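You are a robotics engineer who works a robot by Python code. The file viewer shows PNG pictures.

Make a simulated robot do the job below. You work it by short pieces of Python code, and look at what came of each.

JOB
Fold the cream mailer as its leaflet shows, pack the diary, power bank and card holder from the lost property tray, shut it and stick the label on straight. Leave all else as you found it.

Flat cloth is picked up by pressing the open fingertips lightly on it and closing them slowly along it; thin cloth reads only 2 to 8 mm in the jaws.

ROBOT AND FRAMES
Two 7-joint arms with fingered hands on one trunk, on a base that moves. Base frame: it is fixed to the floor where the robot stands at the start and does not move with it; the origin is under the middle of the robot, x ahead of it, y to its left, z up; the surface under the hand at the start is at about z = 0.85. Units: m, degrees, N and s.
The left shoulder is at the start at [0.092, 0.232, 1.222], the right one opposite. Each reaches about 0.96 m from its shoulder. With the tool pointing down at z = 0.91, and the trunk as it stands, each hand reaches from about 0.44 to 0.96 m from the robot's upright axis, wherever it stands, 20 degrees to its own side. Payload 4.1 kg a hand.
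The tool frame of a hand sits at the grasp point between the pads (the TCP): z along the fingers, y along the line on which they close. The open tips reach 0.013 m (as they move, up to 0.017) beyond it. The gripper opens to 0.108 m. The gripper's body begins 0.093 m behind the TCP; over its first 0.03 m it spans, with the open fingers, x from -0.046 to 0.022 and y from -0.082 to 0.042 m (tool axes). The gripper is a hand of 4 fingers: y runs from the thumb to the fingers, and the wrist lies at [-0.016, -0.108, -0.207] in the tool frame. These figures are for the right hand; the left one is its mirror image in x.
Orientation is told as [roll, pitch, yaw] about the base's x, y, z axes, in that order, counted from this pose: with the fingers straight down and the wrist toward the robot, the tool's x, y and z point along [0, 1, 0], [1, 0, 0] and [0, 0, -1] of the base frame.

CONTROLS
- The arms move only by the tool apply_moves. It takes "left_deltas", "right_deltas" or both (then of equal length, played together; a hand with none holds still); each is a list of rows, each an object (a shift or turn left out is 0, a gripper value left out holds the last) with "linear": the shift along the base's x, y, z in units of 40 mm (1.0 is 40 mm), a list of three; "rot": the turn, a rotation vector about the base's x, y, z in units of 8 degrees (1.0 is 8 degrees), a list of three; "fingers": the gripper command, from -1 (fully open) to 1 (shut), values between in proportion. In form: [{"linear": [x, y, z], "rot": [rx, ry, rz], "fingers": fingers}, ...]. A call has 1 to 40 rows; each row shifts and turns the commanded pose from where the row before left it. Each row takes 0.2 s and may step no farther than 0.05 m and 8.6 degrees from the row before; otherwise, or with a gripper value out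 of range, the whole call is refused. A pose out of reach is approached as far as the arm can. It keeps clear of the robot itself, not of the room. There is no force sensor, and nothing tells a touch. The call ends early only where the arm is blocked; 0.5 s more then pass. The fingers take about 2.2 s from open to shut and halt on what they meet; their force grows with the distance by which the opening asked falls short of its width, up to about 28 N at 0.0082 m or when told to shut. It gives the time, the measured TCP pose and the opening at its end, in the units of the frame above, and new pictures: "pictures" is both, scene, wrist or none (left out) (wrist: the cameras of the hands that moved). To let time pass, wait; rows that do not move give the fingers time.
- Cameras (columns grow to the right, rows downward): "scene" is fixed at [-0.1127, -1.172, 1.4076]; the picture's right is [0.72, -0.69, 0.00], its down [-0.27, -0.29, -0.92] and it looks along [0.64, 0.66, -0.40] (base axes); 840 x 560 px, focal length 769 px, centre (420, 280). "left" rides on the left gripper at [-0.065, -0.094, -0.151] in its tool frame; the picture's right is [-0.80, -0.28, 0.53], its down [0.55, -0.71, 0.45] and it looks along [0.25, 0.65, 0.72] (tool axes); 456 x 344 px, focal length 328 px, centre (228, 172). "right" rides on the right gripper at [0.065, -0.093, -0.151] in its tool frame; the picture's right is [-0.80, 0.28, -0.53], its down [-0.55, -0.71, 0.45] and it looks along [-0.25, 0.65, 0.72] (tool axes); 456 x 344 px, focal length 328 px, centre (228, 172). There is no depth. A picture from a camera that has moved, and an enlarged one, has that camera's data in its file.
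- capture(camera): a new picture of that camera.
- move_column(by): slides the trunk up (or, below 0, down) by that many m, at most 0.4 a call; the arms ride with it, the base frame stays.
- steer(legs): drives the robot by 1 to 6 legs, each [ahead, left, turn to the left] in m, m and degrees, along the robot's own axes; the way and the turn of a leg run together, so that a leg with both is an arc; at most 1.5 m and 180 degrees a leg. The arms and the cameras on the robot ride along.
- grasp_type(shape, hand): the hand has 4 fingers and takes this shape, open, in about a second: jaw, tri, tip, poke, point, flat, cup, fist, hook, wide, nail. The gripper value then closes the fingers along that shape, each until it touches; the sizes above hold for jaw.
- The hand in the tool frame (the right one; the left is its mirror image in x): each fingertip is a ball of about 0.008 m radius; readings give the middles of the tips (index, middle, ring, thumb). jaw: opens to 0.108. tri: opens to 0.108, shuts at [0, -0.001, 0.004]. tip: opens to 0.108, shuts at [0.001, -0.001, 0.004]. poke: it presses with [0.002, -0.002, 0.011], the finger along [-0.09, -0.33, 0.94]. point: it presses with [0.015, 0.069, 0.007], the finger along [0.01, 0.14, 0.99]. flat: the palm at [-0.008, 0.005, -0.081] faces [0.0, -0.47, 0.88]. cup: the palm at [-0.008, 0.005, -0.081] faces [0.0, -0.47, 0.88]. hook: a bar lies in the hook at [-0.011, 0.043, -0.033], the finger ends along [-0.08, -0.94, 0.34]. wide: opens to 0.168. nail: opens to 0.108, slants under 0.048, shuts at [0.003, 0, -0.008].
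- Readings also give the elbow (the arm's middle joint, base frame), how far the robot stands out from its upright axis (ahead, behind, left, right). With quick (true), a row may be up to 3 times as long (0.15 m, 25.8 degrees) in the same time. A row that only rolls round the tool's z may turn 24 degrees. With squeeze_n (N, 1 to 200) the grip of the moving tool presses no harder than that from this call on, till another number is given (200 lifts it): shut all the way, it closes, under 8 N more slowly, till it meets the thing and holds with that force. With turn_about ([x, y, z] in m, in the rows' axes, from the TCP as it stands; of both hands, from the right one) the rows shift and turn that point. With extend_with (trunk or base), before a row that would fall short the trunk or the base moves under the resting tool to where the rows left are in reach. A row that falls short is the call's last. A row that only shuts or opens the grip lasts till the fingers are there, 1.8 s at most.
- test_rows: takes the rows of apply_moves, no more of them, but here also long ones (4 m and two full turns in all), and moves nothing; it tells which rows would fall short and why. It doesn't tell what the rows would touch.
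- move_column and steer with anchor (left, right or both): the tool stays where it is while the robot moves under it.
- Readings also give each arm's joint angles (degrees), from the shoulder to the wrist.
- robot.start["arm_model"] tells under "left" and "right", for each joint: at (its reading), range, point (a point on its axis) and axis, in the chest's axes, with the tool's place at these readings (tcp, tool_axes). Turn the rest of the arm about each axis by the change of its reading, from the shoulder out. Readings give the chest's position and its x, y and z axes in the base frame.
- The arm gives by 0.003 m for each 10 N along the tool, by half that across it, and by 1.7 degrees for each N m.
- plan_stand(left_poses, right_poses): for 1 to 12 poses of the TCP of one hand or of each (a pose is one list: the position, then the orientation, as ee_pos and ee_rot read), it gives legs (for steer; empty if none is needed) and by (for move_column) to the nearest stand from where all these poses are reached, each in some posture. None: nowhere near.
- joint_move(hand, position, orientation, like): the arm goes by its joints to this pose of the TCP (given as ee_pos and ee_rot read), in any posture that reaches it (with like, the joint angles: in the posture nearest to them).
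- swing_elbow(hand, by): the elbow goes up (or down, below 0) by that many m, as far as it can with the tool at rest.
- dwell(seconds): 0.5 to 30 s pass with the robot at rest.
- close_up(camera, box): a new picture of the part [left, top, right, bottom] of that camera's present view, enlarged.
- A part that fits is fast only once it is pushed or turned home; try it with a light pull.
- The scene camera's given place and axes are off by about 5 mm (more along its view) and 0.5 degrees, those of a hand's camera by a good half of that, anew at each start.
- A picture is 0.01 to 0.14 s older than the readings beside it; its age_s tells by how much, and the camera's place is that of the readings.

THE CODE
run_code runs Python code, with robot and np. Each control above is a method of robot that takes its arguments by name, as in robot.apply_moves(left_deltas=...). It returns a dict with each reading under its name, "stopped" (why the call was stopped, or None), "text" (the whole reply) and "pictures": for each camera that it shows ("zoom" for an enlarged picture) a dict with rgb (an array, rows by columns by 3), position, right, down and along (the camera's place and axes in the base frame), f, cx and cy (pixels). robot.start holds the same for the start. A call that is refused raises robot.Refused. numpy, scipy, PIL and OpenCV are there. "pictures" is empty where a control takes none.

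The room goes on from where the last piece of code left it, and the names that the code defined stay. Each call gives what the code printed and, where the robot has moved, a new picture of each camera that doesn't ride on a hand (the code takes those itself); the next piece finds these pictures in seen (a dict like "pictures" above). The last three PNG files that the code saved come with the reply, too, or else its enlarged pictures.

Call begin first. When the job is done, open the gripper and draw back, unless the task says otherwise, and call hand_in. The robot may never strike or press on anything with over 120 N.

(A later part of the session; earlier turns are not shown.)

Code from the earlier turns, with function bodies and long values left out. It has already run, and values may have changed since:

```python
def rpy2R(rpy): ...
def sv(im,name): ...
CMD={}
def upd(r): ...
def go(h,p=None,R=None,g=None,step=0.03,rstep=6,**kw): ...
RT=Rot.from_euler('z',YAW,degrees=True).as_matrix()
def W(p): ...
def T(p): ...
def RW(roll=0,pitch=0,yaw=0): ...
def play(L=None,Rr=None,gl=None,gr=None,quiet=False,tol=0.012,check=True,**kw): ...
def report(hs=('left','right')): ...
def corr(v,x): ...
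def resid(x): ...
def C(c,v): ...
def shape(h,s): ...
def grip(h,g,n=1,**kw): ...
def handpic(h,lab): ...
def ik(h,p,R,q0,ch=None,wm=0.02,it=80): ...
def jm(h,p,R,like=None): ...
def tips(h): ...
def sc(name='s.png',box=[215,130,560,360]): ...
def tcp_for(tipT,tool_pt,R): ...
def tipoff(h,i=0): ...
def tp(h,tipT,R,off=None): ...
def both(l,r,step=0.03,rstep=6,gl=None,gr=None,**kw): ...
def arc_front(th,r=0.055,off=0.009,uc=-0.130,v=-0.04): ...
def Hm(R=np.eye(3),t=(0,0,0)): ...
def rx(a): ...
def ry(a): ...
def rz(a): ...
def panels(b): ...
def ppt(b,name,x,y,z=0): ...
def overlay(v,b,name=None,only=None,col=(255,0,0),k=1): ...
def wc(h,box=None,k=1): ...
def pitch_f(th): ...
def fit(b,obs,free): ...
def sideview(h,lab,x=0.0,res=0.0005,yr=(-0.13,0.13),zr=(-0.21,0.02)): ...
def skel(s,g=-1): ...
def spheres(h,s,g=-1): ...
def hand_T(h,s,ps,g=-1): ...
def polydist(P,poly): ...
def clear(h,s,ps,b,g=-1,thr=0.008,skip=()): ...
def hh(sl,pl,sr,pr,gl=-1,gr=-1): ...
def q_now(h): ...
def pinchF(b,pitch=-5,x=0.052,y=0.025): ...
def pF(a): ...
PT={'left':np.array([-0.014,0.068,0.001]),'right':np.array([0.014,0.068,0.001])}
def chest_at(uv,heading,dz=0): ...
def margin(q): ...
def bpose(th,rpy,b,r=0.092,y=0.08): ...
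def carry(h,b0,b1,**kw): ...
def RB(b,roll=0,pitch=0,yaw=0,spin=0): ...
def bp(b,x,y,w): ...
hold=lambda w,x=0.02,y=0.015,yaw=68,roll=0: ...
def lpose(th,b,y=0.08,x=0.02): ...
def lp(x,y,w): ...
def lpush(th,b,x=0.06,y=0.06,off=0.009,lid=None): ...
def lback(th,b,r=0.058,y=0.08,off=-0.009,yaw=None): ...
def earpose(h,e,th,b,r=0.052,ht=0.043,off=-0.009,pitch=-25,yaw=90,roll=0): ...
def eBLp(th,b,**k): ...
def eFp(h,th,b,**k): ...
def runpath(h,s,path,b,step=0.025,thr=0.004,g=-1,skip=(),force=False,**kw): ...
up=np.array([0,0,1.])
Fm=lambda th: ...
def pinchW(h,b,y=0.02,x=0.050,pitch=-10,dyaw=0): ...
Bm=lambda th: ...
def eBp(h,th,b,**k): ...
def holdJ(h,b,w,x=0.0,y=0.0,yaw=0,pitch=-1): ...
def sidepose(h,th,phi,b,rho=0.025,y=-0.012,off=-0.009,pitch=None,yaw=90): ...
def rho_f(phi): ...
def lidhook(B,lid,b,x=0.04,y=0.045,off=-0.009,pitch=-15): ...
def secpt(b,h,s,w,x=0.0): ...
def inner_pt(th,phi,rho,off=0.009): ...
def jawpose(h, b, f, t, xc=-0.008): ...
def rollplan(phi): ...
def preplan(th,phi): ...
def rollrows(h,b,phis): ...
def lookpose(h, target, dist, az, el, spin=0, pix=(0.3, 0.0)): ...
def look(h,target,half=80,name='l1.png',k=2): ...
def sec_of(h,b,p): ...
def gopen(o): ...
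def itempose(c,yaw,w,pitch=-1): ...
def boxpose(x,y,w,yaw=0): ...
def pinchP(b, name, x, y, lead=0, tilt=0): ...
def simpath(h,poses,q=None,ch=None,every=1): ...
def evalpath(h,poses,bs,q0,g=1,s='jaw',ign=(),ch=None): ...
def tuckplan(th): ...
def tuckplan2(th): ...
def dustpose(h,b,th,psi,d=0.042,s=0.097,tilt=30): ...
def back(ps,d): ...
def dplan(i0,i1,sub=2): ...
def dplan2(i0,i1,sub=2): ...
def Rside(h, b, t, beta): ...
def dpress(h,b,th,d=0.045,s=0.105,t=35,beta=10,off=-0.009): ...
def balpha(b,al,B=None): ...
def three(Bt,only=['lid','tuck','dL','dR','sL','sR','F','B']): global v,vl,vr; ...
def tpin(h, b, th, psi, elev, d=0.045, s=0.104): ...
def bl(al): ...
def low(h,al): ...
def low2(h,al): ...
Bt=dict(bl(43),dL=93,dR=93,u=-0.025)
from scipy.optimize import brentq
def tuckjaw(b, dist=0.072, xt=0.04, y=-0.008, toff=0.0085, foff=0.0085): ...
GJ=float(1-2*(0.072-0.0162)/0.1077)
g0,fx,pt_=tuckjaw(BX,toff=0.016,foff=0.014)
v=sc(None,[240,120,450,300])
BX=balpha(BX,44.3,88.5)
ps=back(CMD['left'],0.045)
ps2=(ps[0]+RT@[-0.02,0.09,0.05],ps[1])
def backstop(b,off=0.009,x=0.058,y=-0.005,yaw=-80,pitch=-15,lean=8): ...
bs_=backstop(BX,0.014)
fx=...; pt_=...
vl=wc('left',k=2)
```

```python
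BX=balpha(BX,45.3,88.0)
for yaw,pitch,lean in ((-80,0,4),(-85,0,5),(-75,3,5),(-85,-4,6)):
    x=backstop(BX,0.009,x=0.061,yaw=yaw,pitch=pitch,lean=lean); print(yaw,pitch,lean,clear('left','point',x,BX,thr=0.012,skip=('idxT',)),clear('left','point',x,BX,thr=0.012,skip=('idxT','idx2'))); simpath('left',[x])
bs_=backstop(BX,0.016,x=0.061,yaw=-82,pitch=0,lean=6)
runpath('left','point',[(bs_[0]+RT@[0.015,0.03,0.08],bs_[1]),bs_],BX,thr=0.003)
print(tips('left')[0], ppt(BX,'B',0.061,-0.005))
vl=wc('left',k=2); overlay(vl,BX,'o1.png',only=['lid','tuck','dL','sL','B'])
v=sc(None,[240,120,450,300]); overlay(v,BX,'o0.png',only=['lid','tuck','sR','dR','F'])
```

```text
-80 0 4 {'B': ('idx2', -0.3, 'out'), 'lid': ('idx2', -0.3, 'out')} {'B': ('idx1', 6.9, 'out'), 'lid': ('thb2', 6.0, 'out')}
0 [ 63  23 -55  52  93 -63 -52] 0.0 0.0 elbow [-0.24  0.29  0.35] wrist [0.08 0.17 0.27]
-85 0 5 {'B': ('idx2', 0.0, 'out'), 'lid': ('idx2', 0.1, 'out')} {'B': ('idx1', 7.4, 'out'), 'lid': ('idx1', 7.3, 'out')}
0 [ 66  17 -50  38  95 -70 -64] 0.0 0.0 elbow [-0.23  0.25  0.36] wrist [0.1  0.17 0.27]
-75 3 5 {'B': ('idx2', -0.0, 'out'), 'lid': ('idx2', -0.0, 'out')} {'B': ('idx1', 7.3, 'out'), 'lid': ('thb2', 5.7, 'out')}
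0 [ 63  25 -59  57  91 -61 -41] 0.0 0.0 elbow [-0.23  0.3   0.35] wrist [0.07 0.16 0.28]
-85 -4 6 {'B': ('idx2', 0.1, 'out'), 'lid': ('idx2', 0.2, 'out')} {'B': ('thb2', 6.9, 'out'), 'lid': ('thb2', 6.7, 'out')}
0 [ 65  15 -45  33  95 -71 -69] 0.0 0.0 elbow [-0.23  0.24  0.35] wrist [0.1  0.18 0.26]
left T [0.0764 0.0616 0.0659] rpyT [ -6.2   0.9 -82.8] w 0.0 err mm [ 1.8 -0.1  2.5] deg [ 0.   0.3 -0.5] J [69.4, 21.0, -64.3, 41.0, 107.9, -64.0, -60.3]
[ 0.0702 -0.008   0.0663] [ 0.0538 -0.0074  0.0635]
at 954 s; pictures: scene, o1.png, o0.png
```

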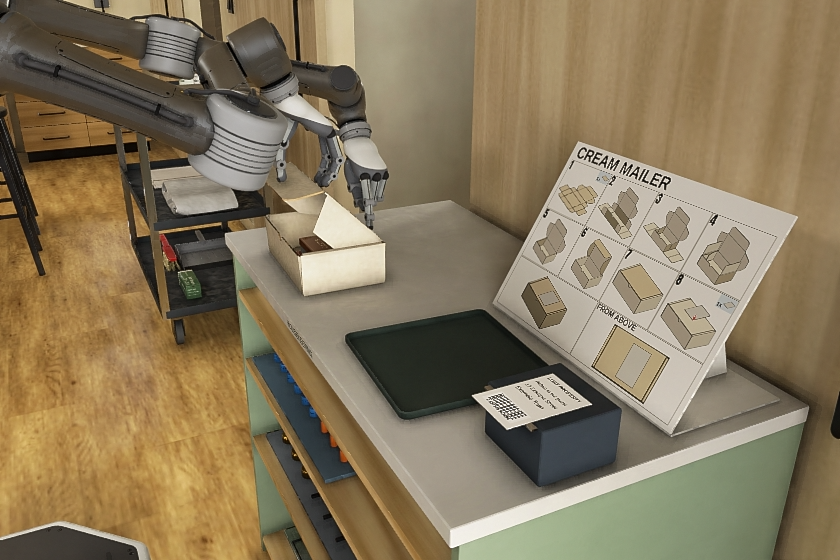

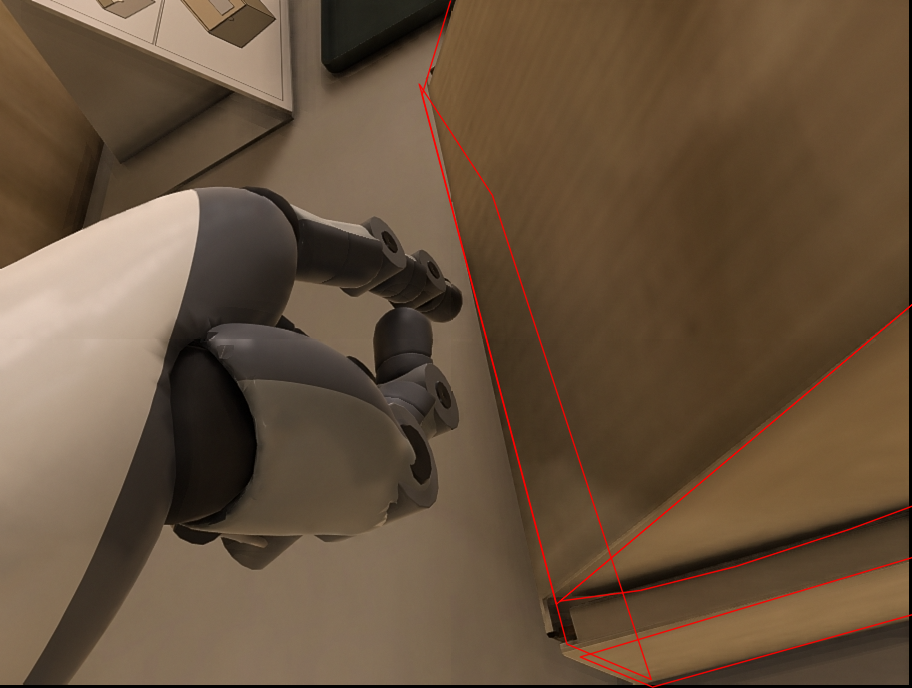

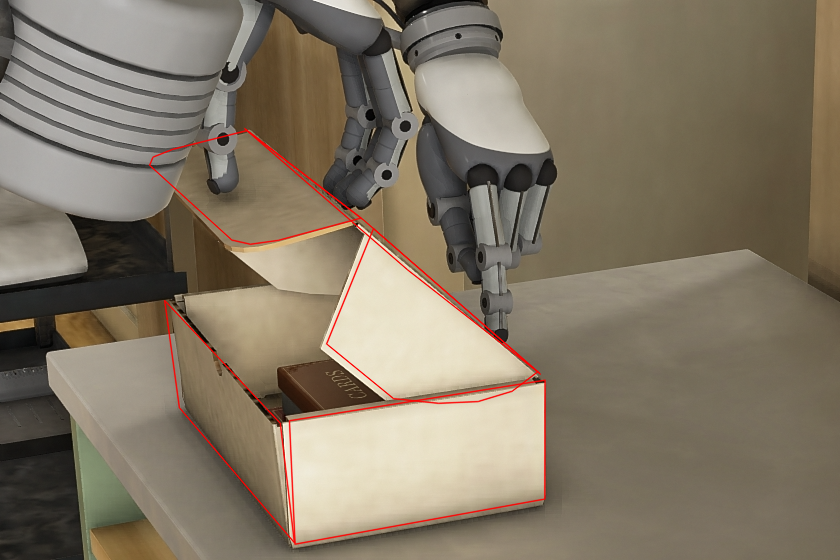

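```python
obs=[(v,'sR',(0,-0.0755),(293,544)),(v,'sR',(0,0.0755),(544,501)),(v,'sR',(0.074,-0.0755),(286,423)),(v,'sR',(0.074,0.0755),(543,382)),(v,'lid',(0.1455,-0.106),(358,223)),(v,'lid',(0.1455,0.106),(249,131)),(v,'tuck',(0.047,-0.1015),(272,246)),(v,'tuck',(0.067,-0.082),(222,241)),(v,'dR',(0.064,0.116),(321,347)),
(v,'F',(0.072,-0.1145),(166,300)),(vl,'B',(0.0735,0.1145),(549,638)),(vl,'B',(0.0735,-0.1145),(431,71)),(vl,'sL',(0.074,-0.0755),(563,646))]
BX=fit(BX,obs,['u','v','yaw','B','lid','tuck','F'])
al0=180-BX['B']-BX['lid']; print(al0)
b2=backstop(BX,0.0075,x=0.059,yaw=-82,pitch=0,lean=6); go('left',*b2,step=0.005); print(tips('left')[0], ppt(BX,'B',0.061,-0.005))
def tj(al,th,**k): return tuckjaw(dict(balpha(BX,al),tuck=th),**k)[0]
P_=[tj(al0,BX['tuck'],foff=0.0095)]+[tj(al,th) for al,th in zip(np.linspace(al0,41,9)[1:],np.linspace(BX['tuck'],82,9)[1:])]
play(Rr=P_)
Bt=dict(balpha(BX,41),tuck=82)
v=sc(None,[240,120,450,300]); overlay(v,Bt,'o0.png',only=['lid','tuck','sR','dR','F'])
vr=wc('right',k=2); overlay(vr,Bt,'o2.png',only=['lid','tuck','F'])
```

```text
{'u': -0.023, 'v': -0.0028, 'yaw': -1.855, 'B': 88.5722, 'lid': 46.7657, 'tuck': 53.0725, 'F': 84.5823} res 5.9
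44.66218164285757
left T [0.07   0.0593 0.0634] rpyT [ -6.1   0.6 -84.1] w 0.1038 err mm [2.4 0.7 1.6] deg [-0.2  0.1 -0.2] J [68.6, 22.1, -64.6, 44.3, 107.6, -63.6, -59.9]
[ 0.0628 -0.0095  0.0641] [ 0.0535 -0.0103  0.0635]
right T [-0.0569 -0.008   0.1578] rpyT [ 0.   0.4 -2. ] w 0.0569 err mm [-1.3 -1.3  2.9] deg [ 0.   0.1 -0.1] J [56.1, 28.0, -68.4, 110.6, 25.3, -94.1, 86.1]
at 957 s; pictures: scene, o0.png, o2.png
```

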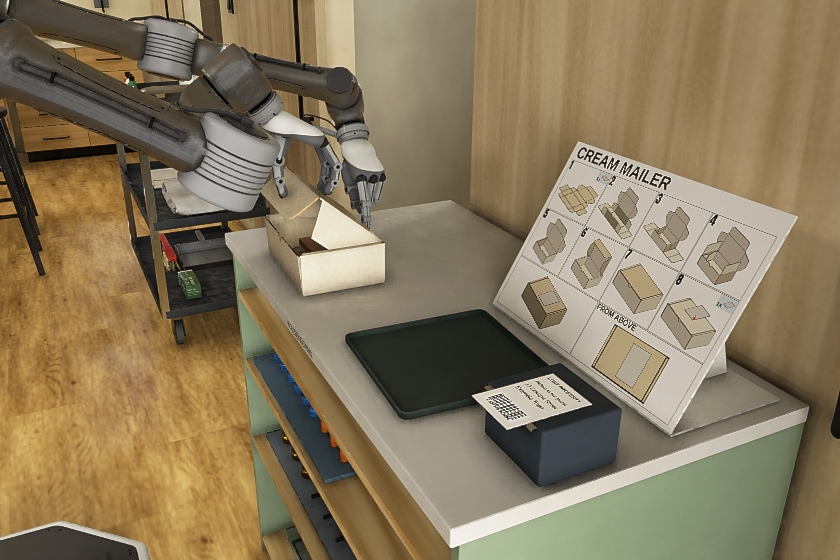

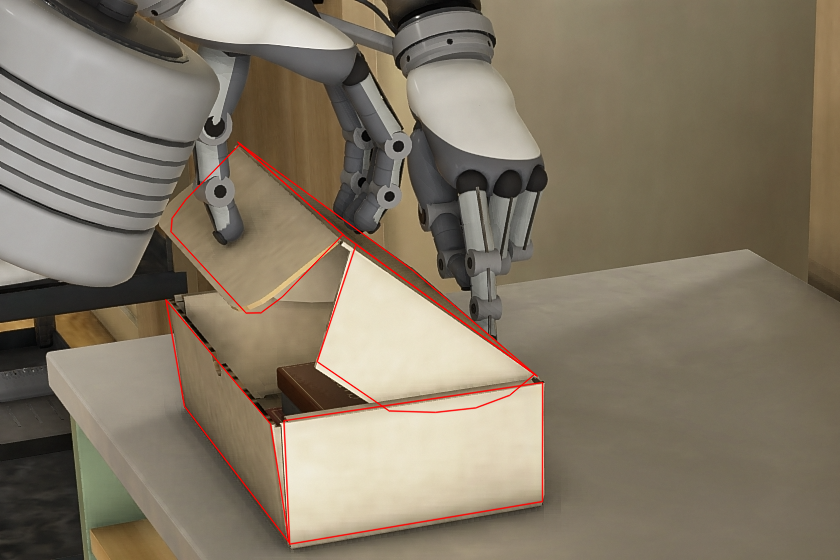

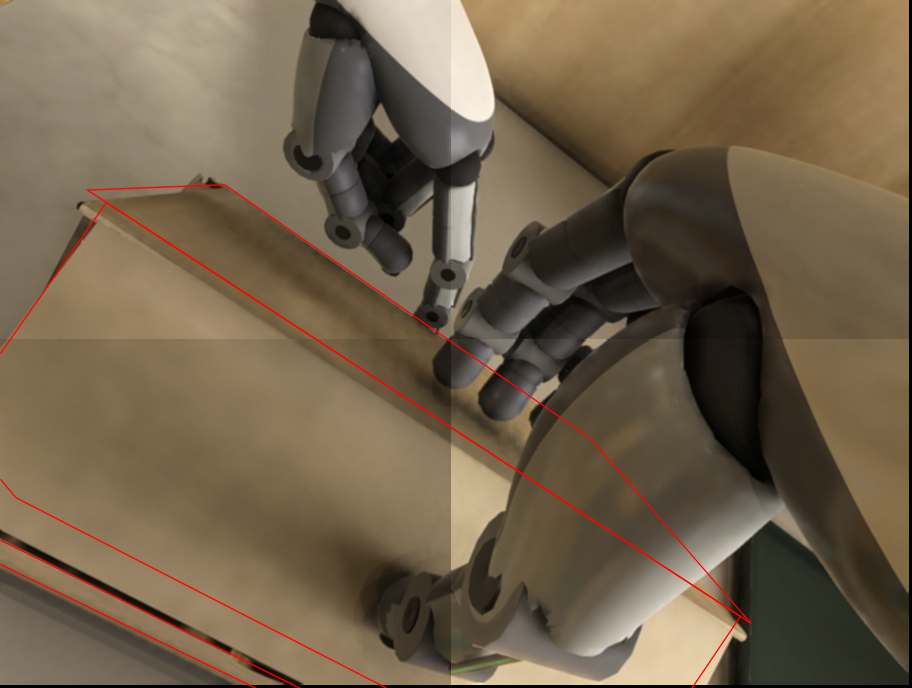

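```python
play(Rr=[tj(al,th) for al,th in zip(np.linspace(41,39,9)[1:],np.linspace(82,108,9)[1:])])
Bt=dict(balpha(BX,38),tuck=100)
v=sc(None,[240,120,450,300]); overlay(v,Bt,'o0.png',only=['lid','tuck','sR','dR','F'])
vr=wc('right',k=2); overlay(vr,Bt,'o2.png',only=['lid','tuck','F']); print(tips('right'),tips('left')[0])
```

```text
right T [-0.0468 -0.0069  0.1412] rpyT [-0.1 -3.7 -2.2] w 0.0566 err mm [-1.   0.2  1.9] deg [-0.1  0.4 -0.4] J [54.7, 27.7, -70.8, 108.6, 19.1, -91.2, 87.2]
[[-0.0099  0.0001  0.1392]
 [-0.0114 -0.0185  0.1386]
 [-0.0122 -0.0355  0.1432]
 [-0.0842 -0.0102  0.1355]] [ 0.0607 -0.0089  0.0647]
at 959 s; pictures: scene, o0.png, o2.png
```

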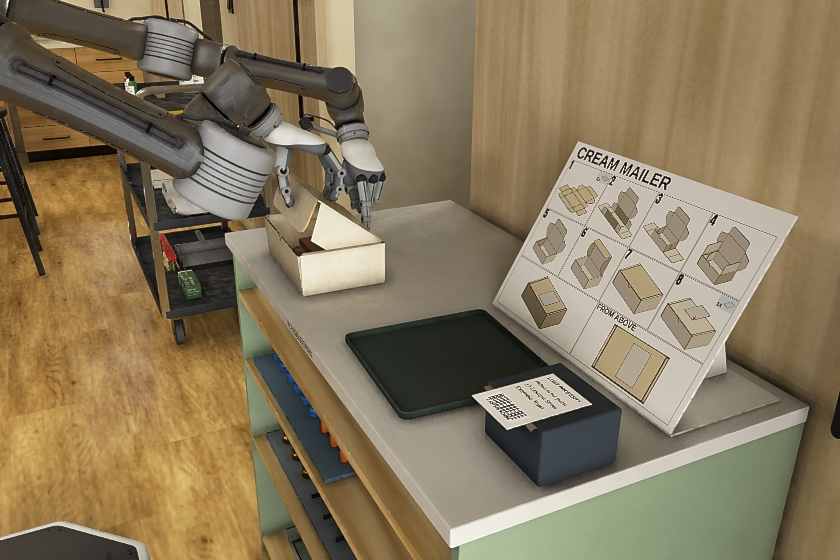

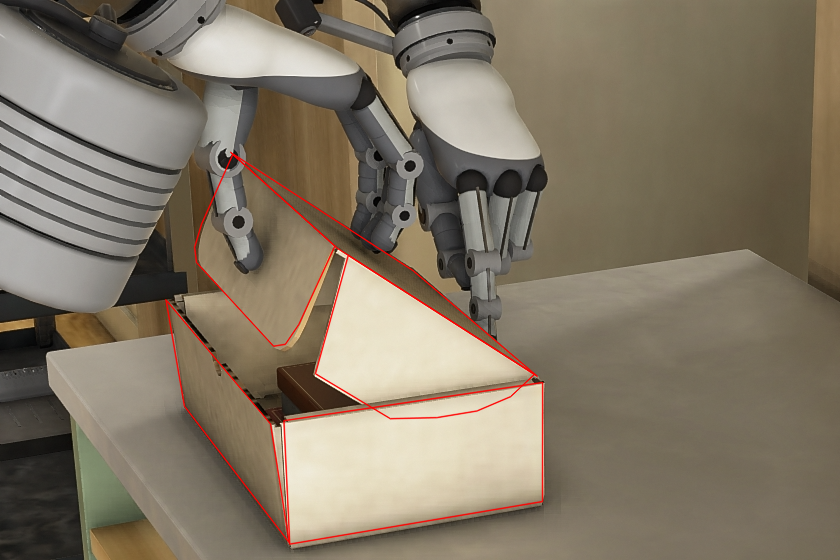

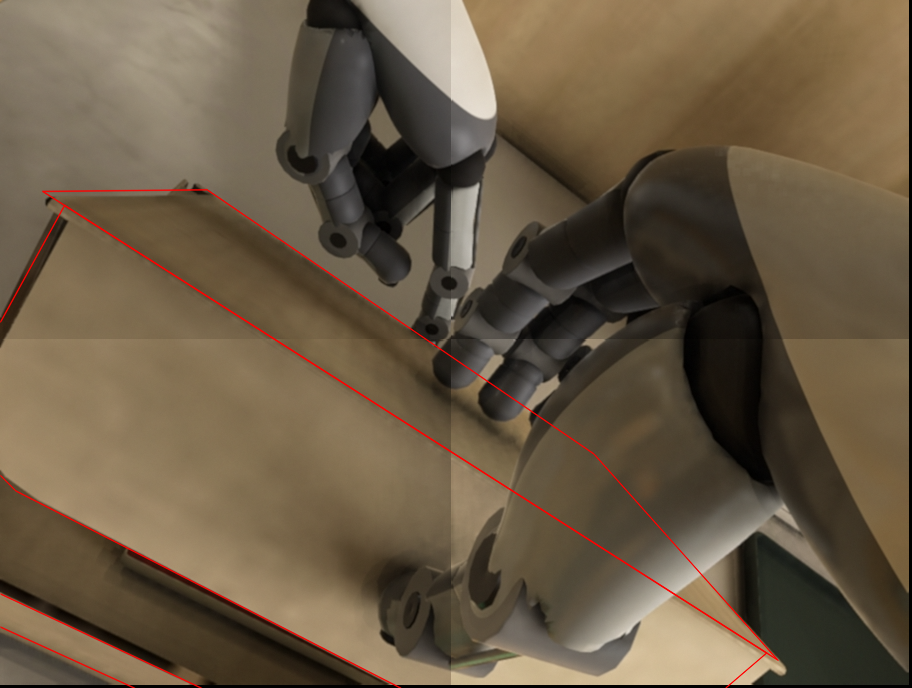

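```python
play(Rr=[tj(al,th) for al,th in zip(np.linspace(39,23,9)[1:],np.linspace(108,106,9)[1:])])
Bt=dict(balpha(BX,23),tuck=99)
v=sc(None,[240,120,450,300]); overlay(v,Bt,'o0.png',only=['lid','tuck','sR','dR','F'])
vr=wc('right',k=2); overlay(vr,Bt,'o2.png',only=['lid','tuck','F']); print(tips('right'),tips('left')[0])
```

```text
right T [-0.062  -0.0069  0.111 ] rpyT [ -0.2 -19.9  -2.1] w 0.0552 err mm [-1.2 -0.4  1.1] deg [-0.2  0.3 -0.3] J [49.0, 27.2, -80.8, 108.3, -5.9, -89.6, 95.5]
[[-0.026   0.0001  0.1193]
 [-0.0273 -0.0184  0.1185]
 [-0.0292 -0.0354  0.1229]
 [-0.0941 -0.0085  0.096 ]] [ 0.0614 -0.0084  0.0649]
at 961 s; pictures: scene, o0.png, o2.png
```

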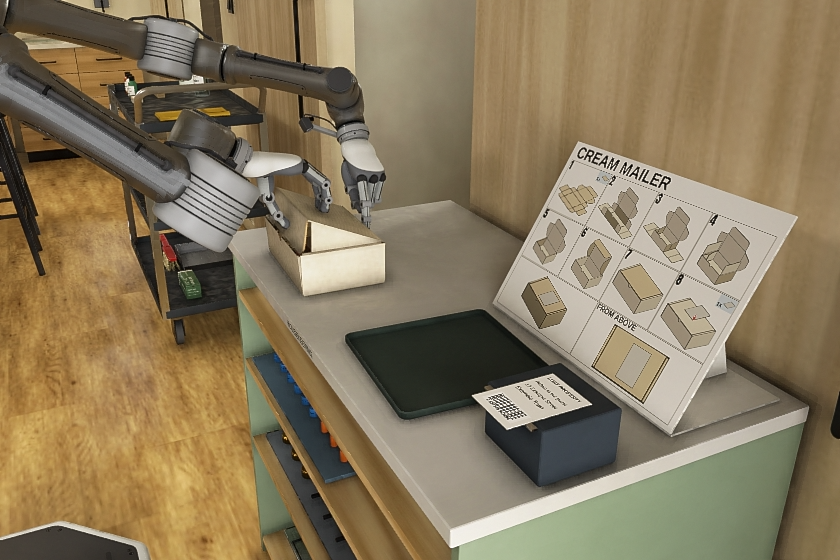

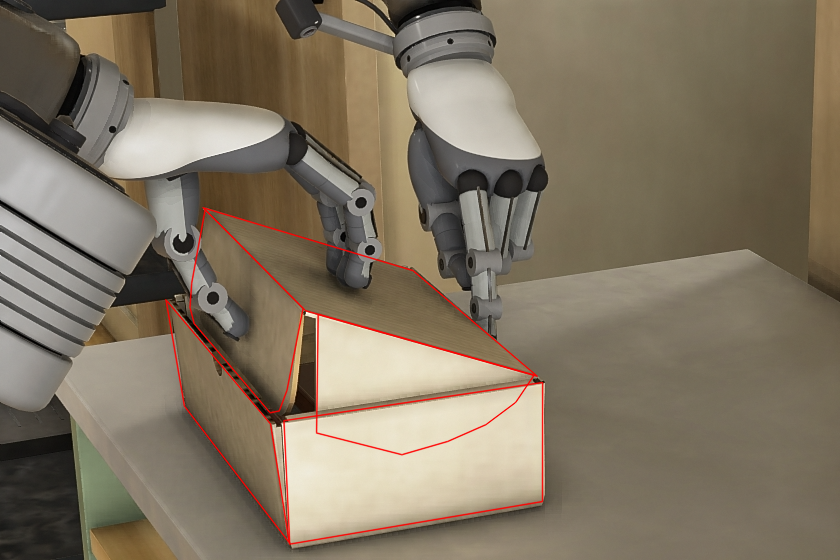

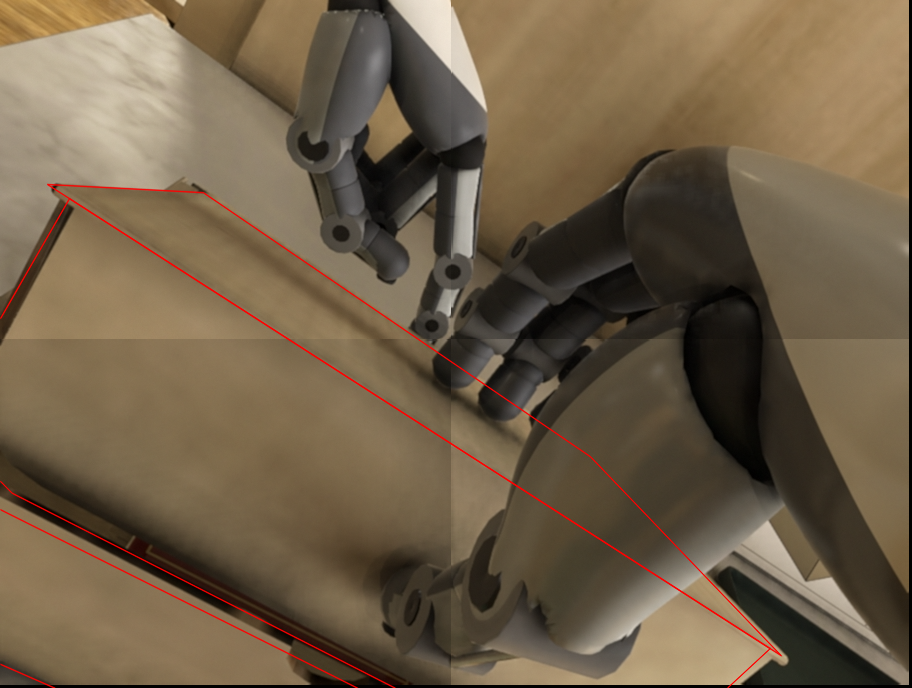

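```python
play(Rr=[tj(al,th) for al,th in zip(np.linspace(23,18.5,4)[1:],np.linspace(106,103,4)[1:])])
p,R=CMD['right']; FO=np.array([-0.003,0.036,0.0035]); f0=T(p+R@FO)
M=panels(balpha(BX,18.5))['lid'][0]; fl=(f0-M[:3,3])@M[:3,:3]; print(fl,tips('right')[3])
def lidpress(al,pitch,s=None,off=None):
    return tp('right',ppt(balpha(BX,al),'lid',fl[0] if s is None else s,fl[1],fl[2] if off is None else -off),RB(BX,0,pitch,0),FO)
pit0=tuckjaw(dict(balpha(BX,18.5),tuck=103))[2]; print(pit0)
v=sc('s.png',[250,200,400,300])
# thumb lifts up along the tuck while the lid goes on down
PP=[lidpress(al,pt) for al,pt in ((18,pit0+5),(17,pit0+11),(16,pit0+17),(15,pit0+23),(14,pit0+29))]
for x in PP: print(np.round(T(x[0]+x[1]@[-0.003,-0.036,0.003])-bp(BX,0,0,0),4))
for al in (18,16,14): print(np.round(ppt(balpha(BX,al),'lid',0.1455,0)-bp(BX,0,0,0),4))
```

```text
right T [-0.066  -0.0075  0.1018] rpyT [  0.1 -24.5  -1.8] w 0.0555 err mm [-0.8 -1.1  0.4] deg [0.1 0.3 0.1] J [47.9, 27.2, -84.1, 107.1, -12.8, -88.9, 98.7]
[ 0.0924 -0.008  -0.0085] [-0.0975 -0.0097  0.0849]
-24.808710017038383
[-0.0763 -0.0055  0.0887]
[-0.0791 -0.0054  0.0944]
[-0.0811 -0.0054  0.1003]
[-0.0822 -0.0053  0.1063]
[-0.0825 -0.0053  0.1123]
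[-0.0613  0.002   0.1209]
[-0.0628  0.002   0.1161]
[-0.0641  0.0021  0.1112]
at 962 s; pictures: scene, s.png
```

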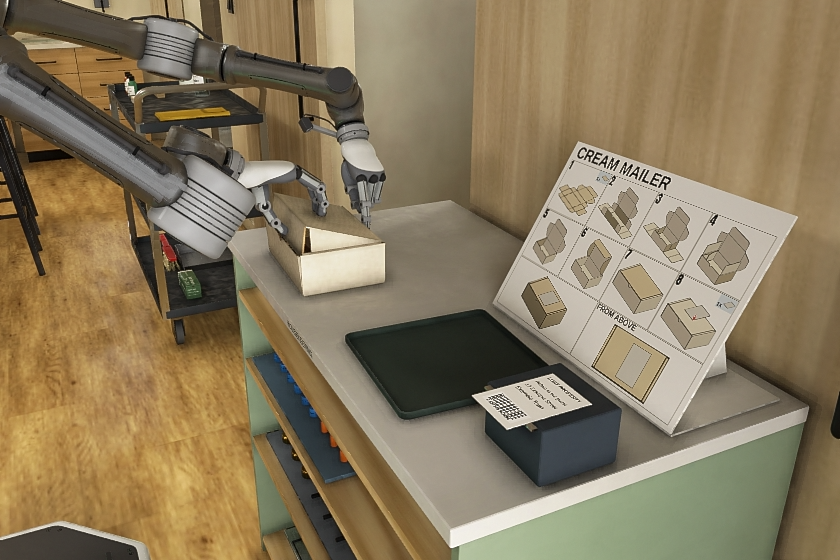

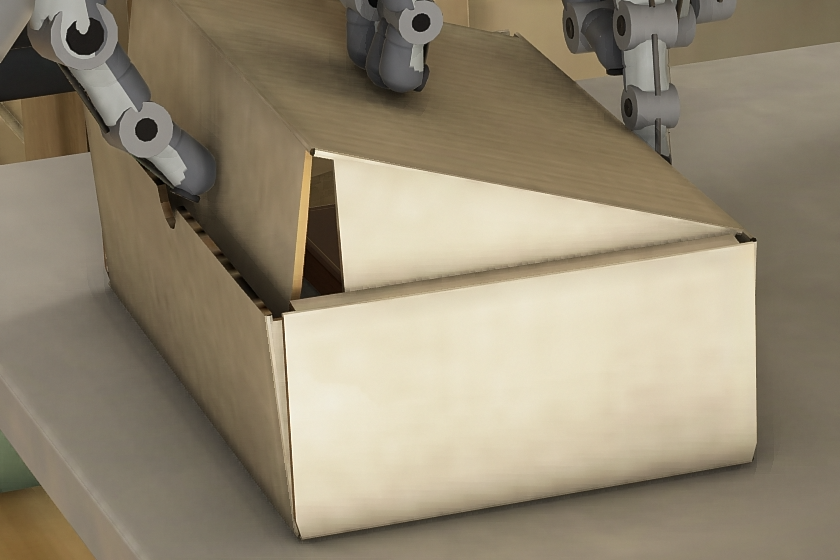

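```python
play(Rr=PP+[lidpress(al,pit0+29+k*1.0) for k,al in enumerate((12,10,8,6),1)])
v=sc('s.png',[250,200,400,300]); report(['left'])
```

```text
right T [-0.0728 -0.0056  0.1042] rpyT [-0.2  7.9 -1.7] w 0.0553 err mm [-0.6  0.6  1.5] deg [-0.2 -0.3  0.2] J [53.1, 26.5, -69.0, 106.1, 29.2, -91.0, 84.5]
left T [0.0688 0.0599 0.0637] rpyT [ -6.    0.9 -84.3] w 0.1038 err mm [1.1 1.3 1.9] deg [ 0.1  0.1 -0.4] J [68.5, 21.9, -64.6, 43.8, 107.6, -63.7, -60.2]
at 965 s; pictures: scene, s.png
```

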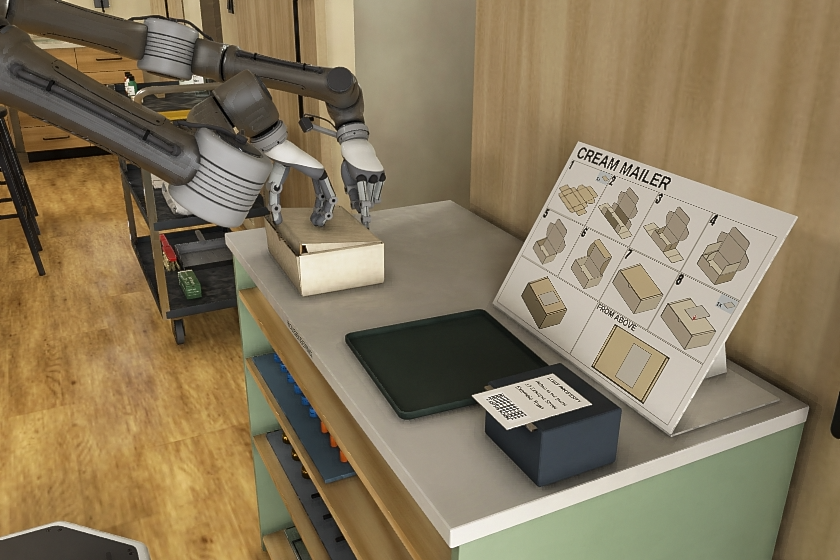

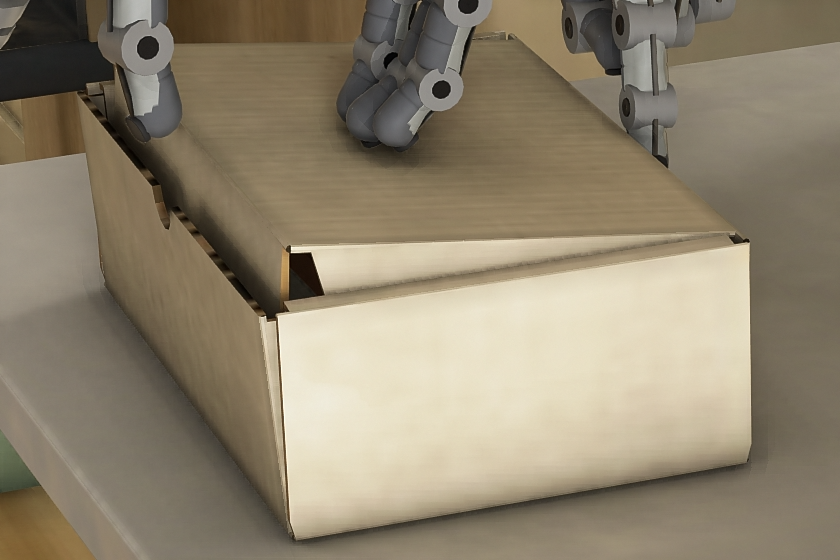

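```python
play(Rr=[lidpress(al,pit0+34+k*0.7) for k,al in enumerate((4.5,3,1.5,0,-1,-2),1)])
r=upd(robot.dwell(seconds=2)); report(['right']); print(tips('right'))
v=sc('s.png',[250,200,400,300])
```

```text
right T [-0.0732 -0.0075  0.0945] rpyT [ 0.1 13.3 -1.7] w 0.0549 err mm [-0.2 -1.4  1.5] deg [ 0.1 -0.1  0.1] J [53.6, 26.1, -67.7, 103.3, 35.3, -90.1, 82.4]
right T [-0.0735 -0.0076  0.0942] rpyT [ 0.2 13.4 -1.7] w 0.0553 err mm [-0.5 -1.4  1.2] deg [0.2 0.  0.1] J [53.6, 26.1, -67.7, 103.3, 35.3, -90.1, 82.4]
[[-0.0386  0.0001  0.0815]
 [-0.0397 -0.0188  0.0814]
 [-0.0396 -0.0359  0.0854]
 [-0.1087 -0.0098  0.1002]]
at 968 s; pictures: scene, s.png
```

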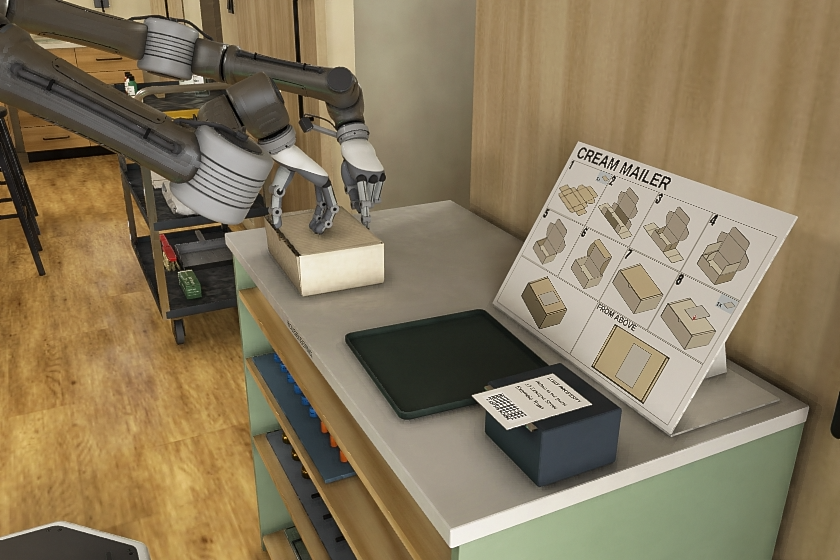

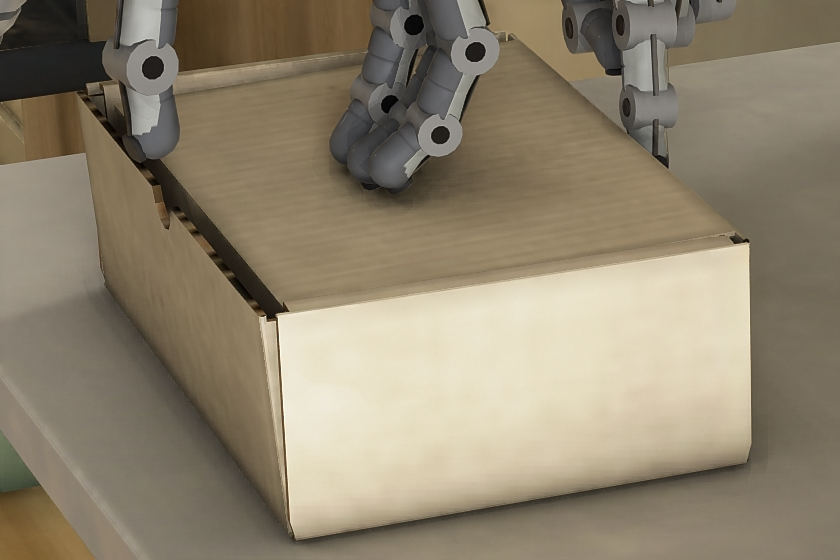

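```python
r=upd(robot.dwell(seconds=6))
p,R=CMD['right']; go('right',p+up*0.012,R,step=0.003,quiet=True); go('right',p+up*0.05,R)
v=sc('s0.png',[250,200,400,300])
r=upd(robot.dwell(seconds=5))
v=sc('s.png',[250,200,400,300])
vr=wc('right',k=2); sv(vr['rgb'],'r.png')
```

```text
right T [-0.0722 -0.0062  0.144 ] rpyT [-0.2 13.5 -1.8] w 0.055 err mm [0.8 0.  1. ] deg [-0.2  0.1  0.1] J [56.6, 26.8, -64.1, 107.0, 39.3, -95.9, 82.4]
at 981 s; pictures: scene, s0.png, s.png, r.png
```

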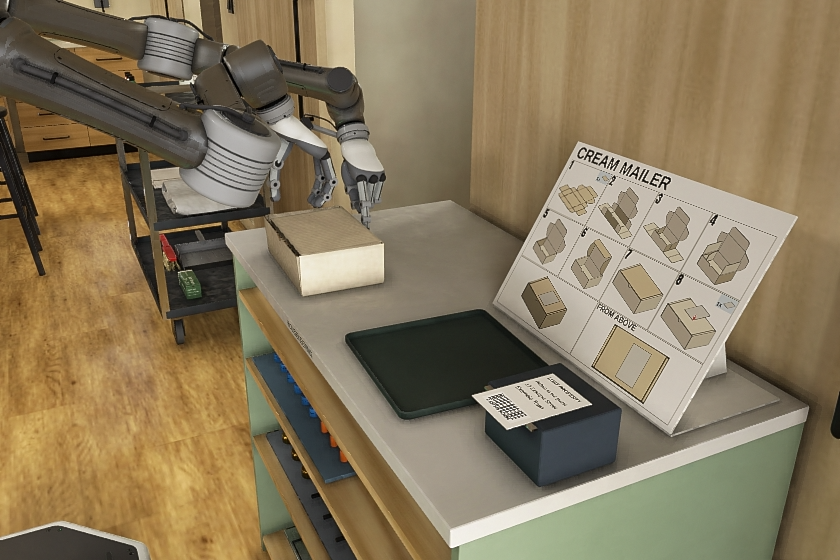

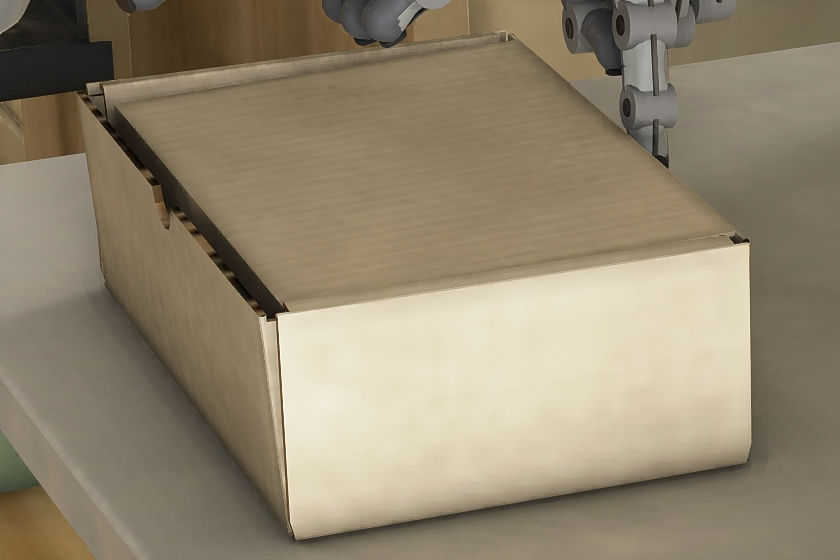

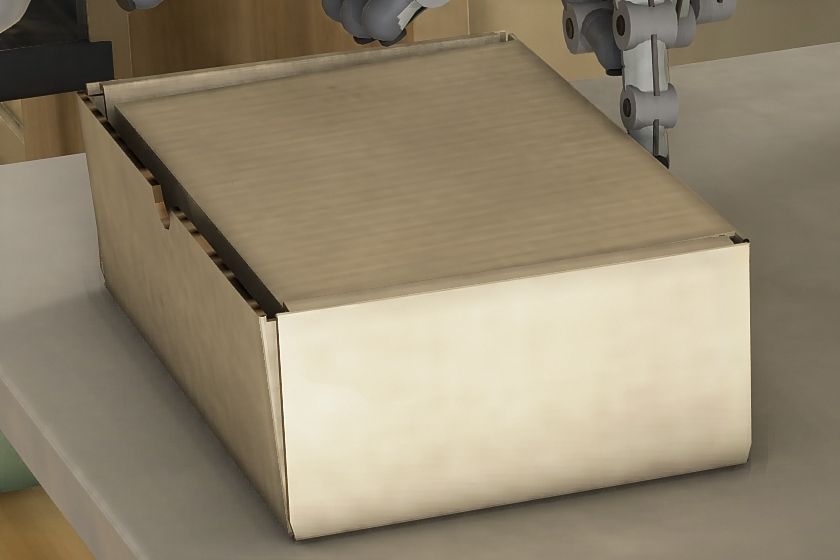

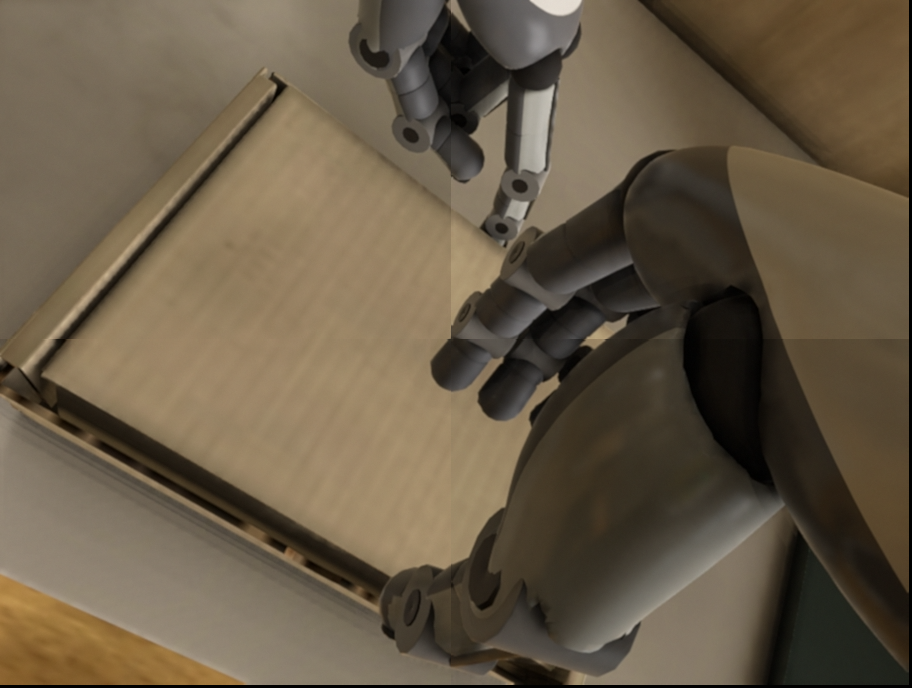

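```python
obs=[(v,'sR',(0,-0.0755),(292,538)),(v,'sR',(0,0.0755),(749,460)),(v,'sR',(0.074,-0.0755),(277,315)),(v,'sR',(0.074,0.0755),(748,244)),(v,'sL',(0.074,0.0755),(86,85)),(v,'F',(0.072,-0.1145),(79,93)),(v,'F',(0.072,0.1145),(262,318)),(v,'lid',(0.1455,0.106),(116,108)),(v,'lid',(0,0.106),(514,40)),(v,'lid',(0,-0.106),(735,234)),
(vr,'lid',(0.1455,0.106),(44,376)),(vr,'lid',(0,0.106),(286,88)),(vr,'sL',(0.074,-0.0755),(262,70))]
BX=fit(dict(balpha(BX,-1.5),tuck=86),obs,['u','v','yaw','B','lid','F'])
print(180-BX['B']-BX['lid'], tips('left')[0], ppt(BX,'B',0.061,-0.005))
TO=np.array([-0.004,-0.0355,0.003])
def fpush(F,off=0.009): return tp('right',ppt(dict(BX,F=F),'F',0.05,0.006,-off),RB(BX,0,-38,0),TO)
a=fpush(BX['F'],0.018)
print(clear('right','jaw',fpush(90),dict(BX,F=90),g=GJ,thr=0.01,skip=('thbT',)))
runpath('right','jaw',[(a[0]+up*0.05,a[1]),a],BX,g=GJ,thr=0.003)
print(tips('right')[3],ppt(BX,'F',0.05,0.006))
go('right',*fpush(BX['F']),step=0.005,quiet=True)
go('right',*fpush(90,0.009),step=0.002); report(['left'])
v=sc('s.png',[250,200,400,300])
```

```text
{'u': -0.0258, 'v': -0.0052, 'yaw': -2.0324, 'B': 88.9695, 'lid': 93.3009, 'F': 86.5949} res 3.5
-2.2703801093689435 [ 0.0608 -0.009   0.0641] [ 0.0503 -0.013   0.0635]
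{'F': ('thb2', 4.7, 'out')}
right T [-0.0967 -0.0047  0.0764] rpyT [  0.  -38.1  -2.1] w 0.055 err mm [-0.9  0.1  0.8] deg [-0.  -0.1 -0.1] J [44.9, 25.0, -94.1, 101.6, -31.1, -93.0, 108.6]
[-0.1234 -0.0069  0.0526] [-0.1041 -0.0085  0.0524]
right T [-0.0842 -0.0059  0.0778] rpyT [ -0.1 -37.9  -2.2] w 0.0562 err mm [-0.3 -0.7  1.1] deg [-0.1  0.1 -0.2] J [46.0, 25.2, -94.0, 100.7, -29.8, -91.9, 109.3]
left T [0.0688 0.0599 0.0637] rpyT [ -6.    0.9 -84.2] w 0.1038 err mm [1.1 1.3 1.9] deg [ 0.1  0.1 -0.3] J [68.6, 21.7, -64.5, 43.4, 107.6, -63.8, -60.5]
at 986 s; pictures: scene, s.png
```

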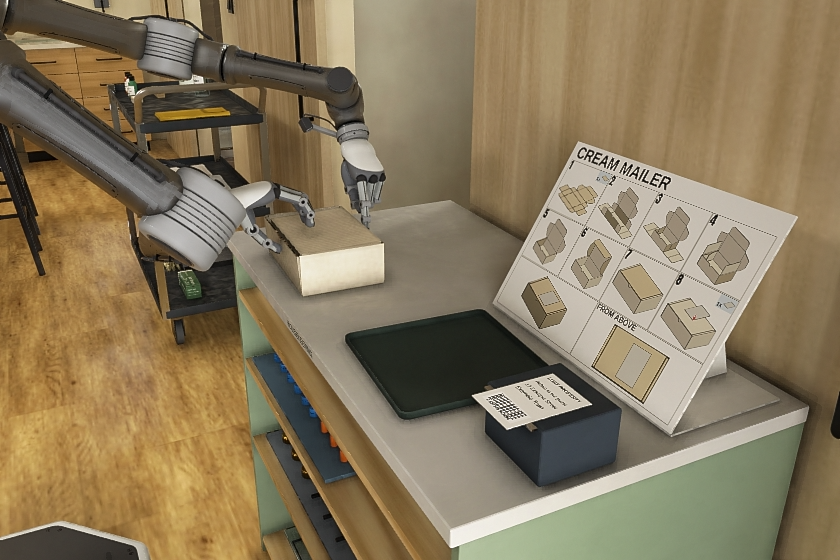

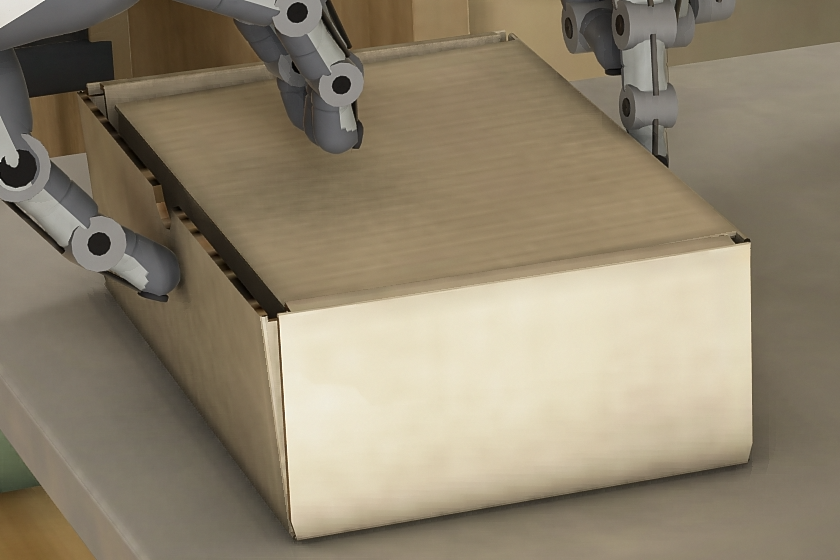

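```python
go('right',*fpush(90,0.003),step=0.002); report(['left'])
v=sc('s0.png',[250,200,400,300])
go('right',*fpush(90,-0.003),step=0.002); report(['left']); print(tips('left')[0],tips('right')[3])
v=sc('s.png',[250,200,400,300])
```

```text
right T [-0.0792 -0.0049  0.0788] rpyT [ -0.  -37.8  -2.1] w 0.057 err mm [-1.4  0.5  2.1] deg [ 0.   0.2 -0.1] J [46.3, 25.3, -93.6, 100.2, -29.4, -91.2, 109.2]
left T [0.0693 0.0599 0.0638] rpyT [ -6.1   0.8 -83.9] w 0.1038 err mm [1.6 1.3 2. ] deg [-0.1  0.2  0. ] J [68.6, 21.7, -64.5, 43.4, 107.6, -63.7, -60.3]
right T [-0.0747 -0.0063  0.0779] rpyT [  0.  -37.7  -2.1] w 0.0559 err mm [-2.8 -0.7  1.2] deg [ 0.   0.3 -0.1] J [46.5, 25.2, -93.3, 99.5, -29.1, -90.4, 109.2]
left T [0.0692 0.0593 0.0642] rpyT [ -6.1   0.8 -83.7] w 0.1038 err mm [1.5 0.7 2.4] deg [-0.1  0.2  0.2] J [68.6, 21.7, -64.5, 43.4, 107.6, -63.5, -60.0]
[ 0.0637 -0.0086  0.0649] [-0.1026 -0.0093  0.0529]
at 988 s; pictures: scene, s0.png, s.png
```

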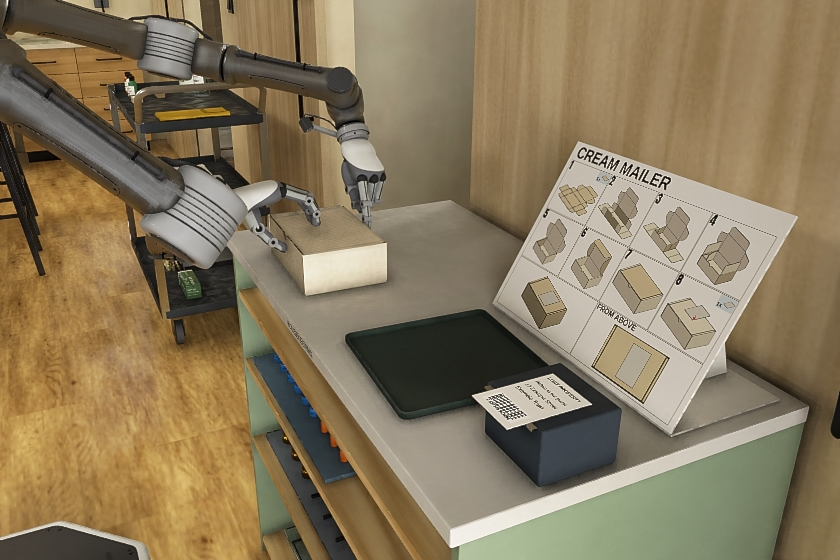

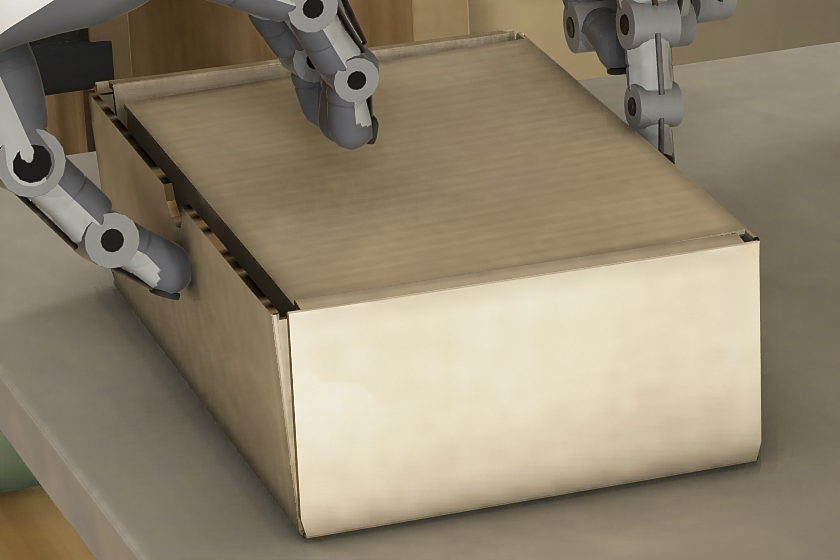

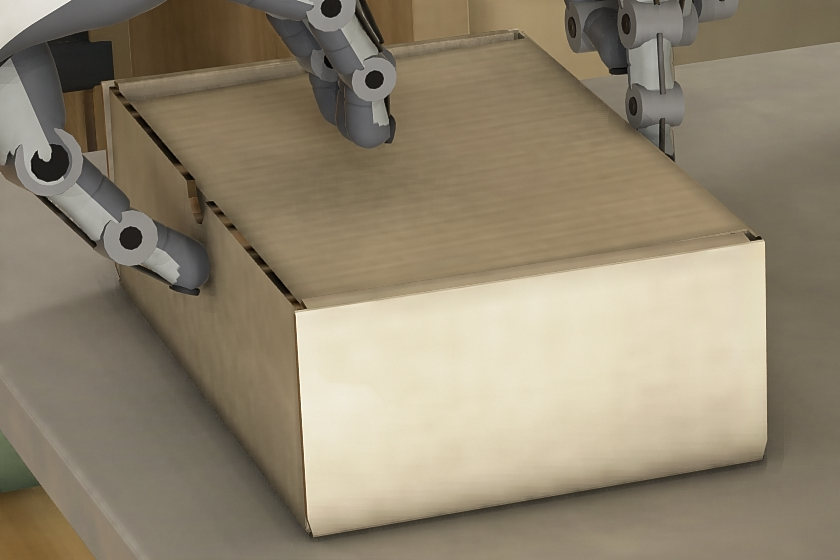

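```python
r=upd(robot.dwell(seconds=10))
go('right',*fpush(90,0.016),step=0.003,quiet=True)
p,R=CMD['left']; go('left',p+RT@[0.012,0,0],R,step=0.004,quiet=True)
p,R=CMD['right']; go('right',p+RT@[-0.005,0,0.06],R,quiet=True)
p,R=CMD['left']; go('left',p+RT@[0.0,0.04,0.10],R,quiet=True)
r=upd(robot.dwell(seconds=3))
v=sc('s.png',[250,200,400,300]); v2=sc('s2.png',[460,350,640,490]); report()
```

```text
left T [0.0793 0.0994 0.1641] rpyT [ -5.9   0.7 -84.2] w 0.1036 err mm [-0.4  0.8  2.3] deg [-0.1 -0.1 -0.3] J [73.3, 31.8, -63.4, 54.3, 110.3, -69.2, -54.0]
right T [-0.0968 -0.005   0.1365] rpyT [ -0.1 -38.   -2.2] w 0.0546 err mm [-0.9 -0.1 -0.2] deg [-0.1  0.  -0.2] J [48.6, 26.8, -91.4, 110.7, -27.2, -98.2, 103.3]
at 1007 s; pictures: scene, s.png, s2.png
```

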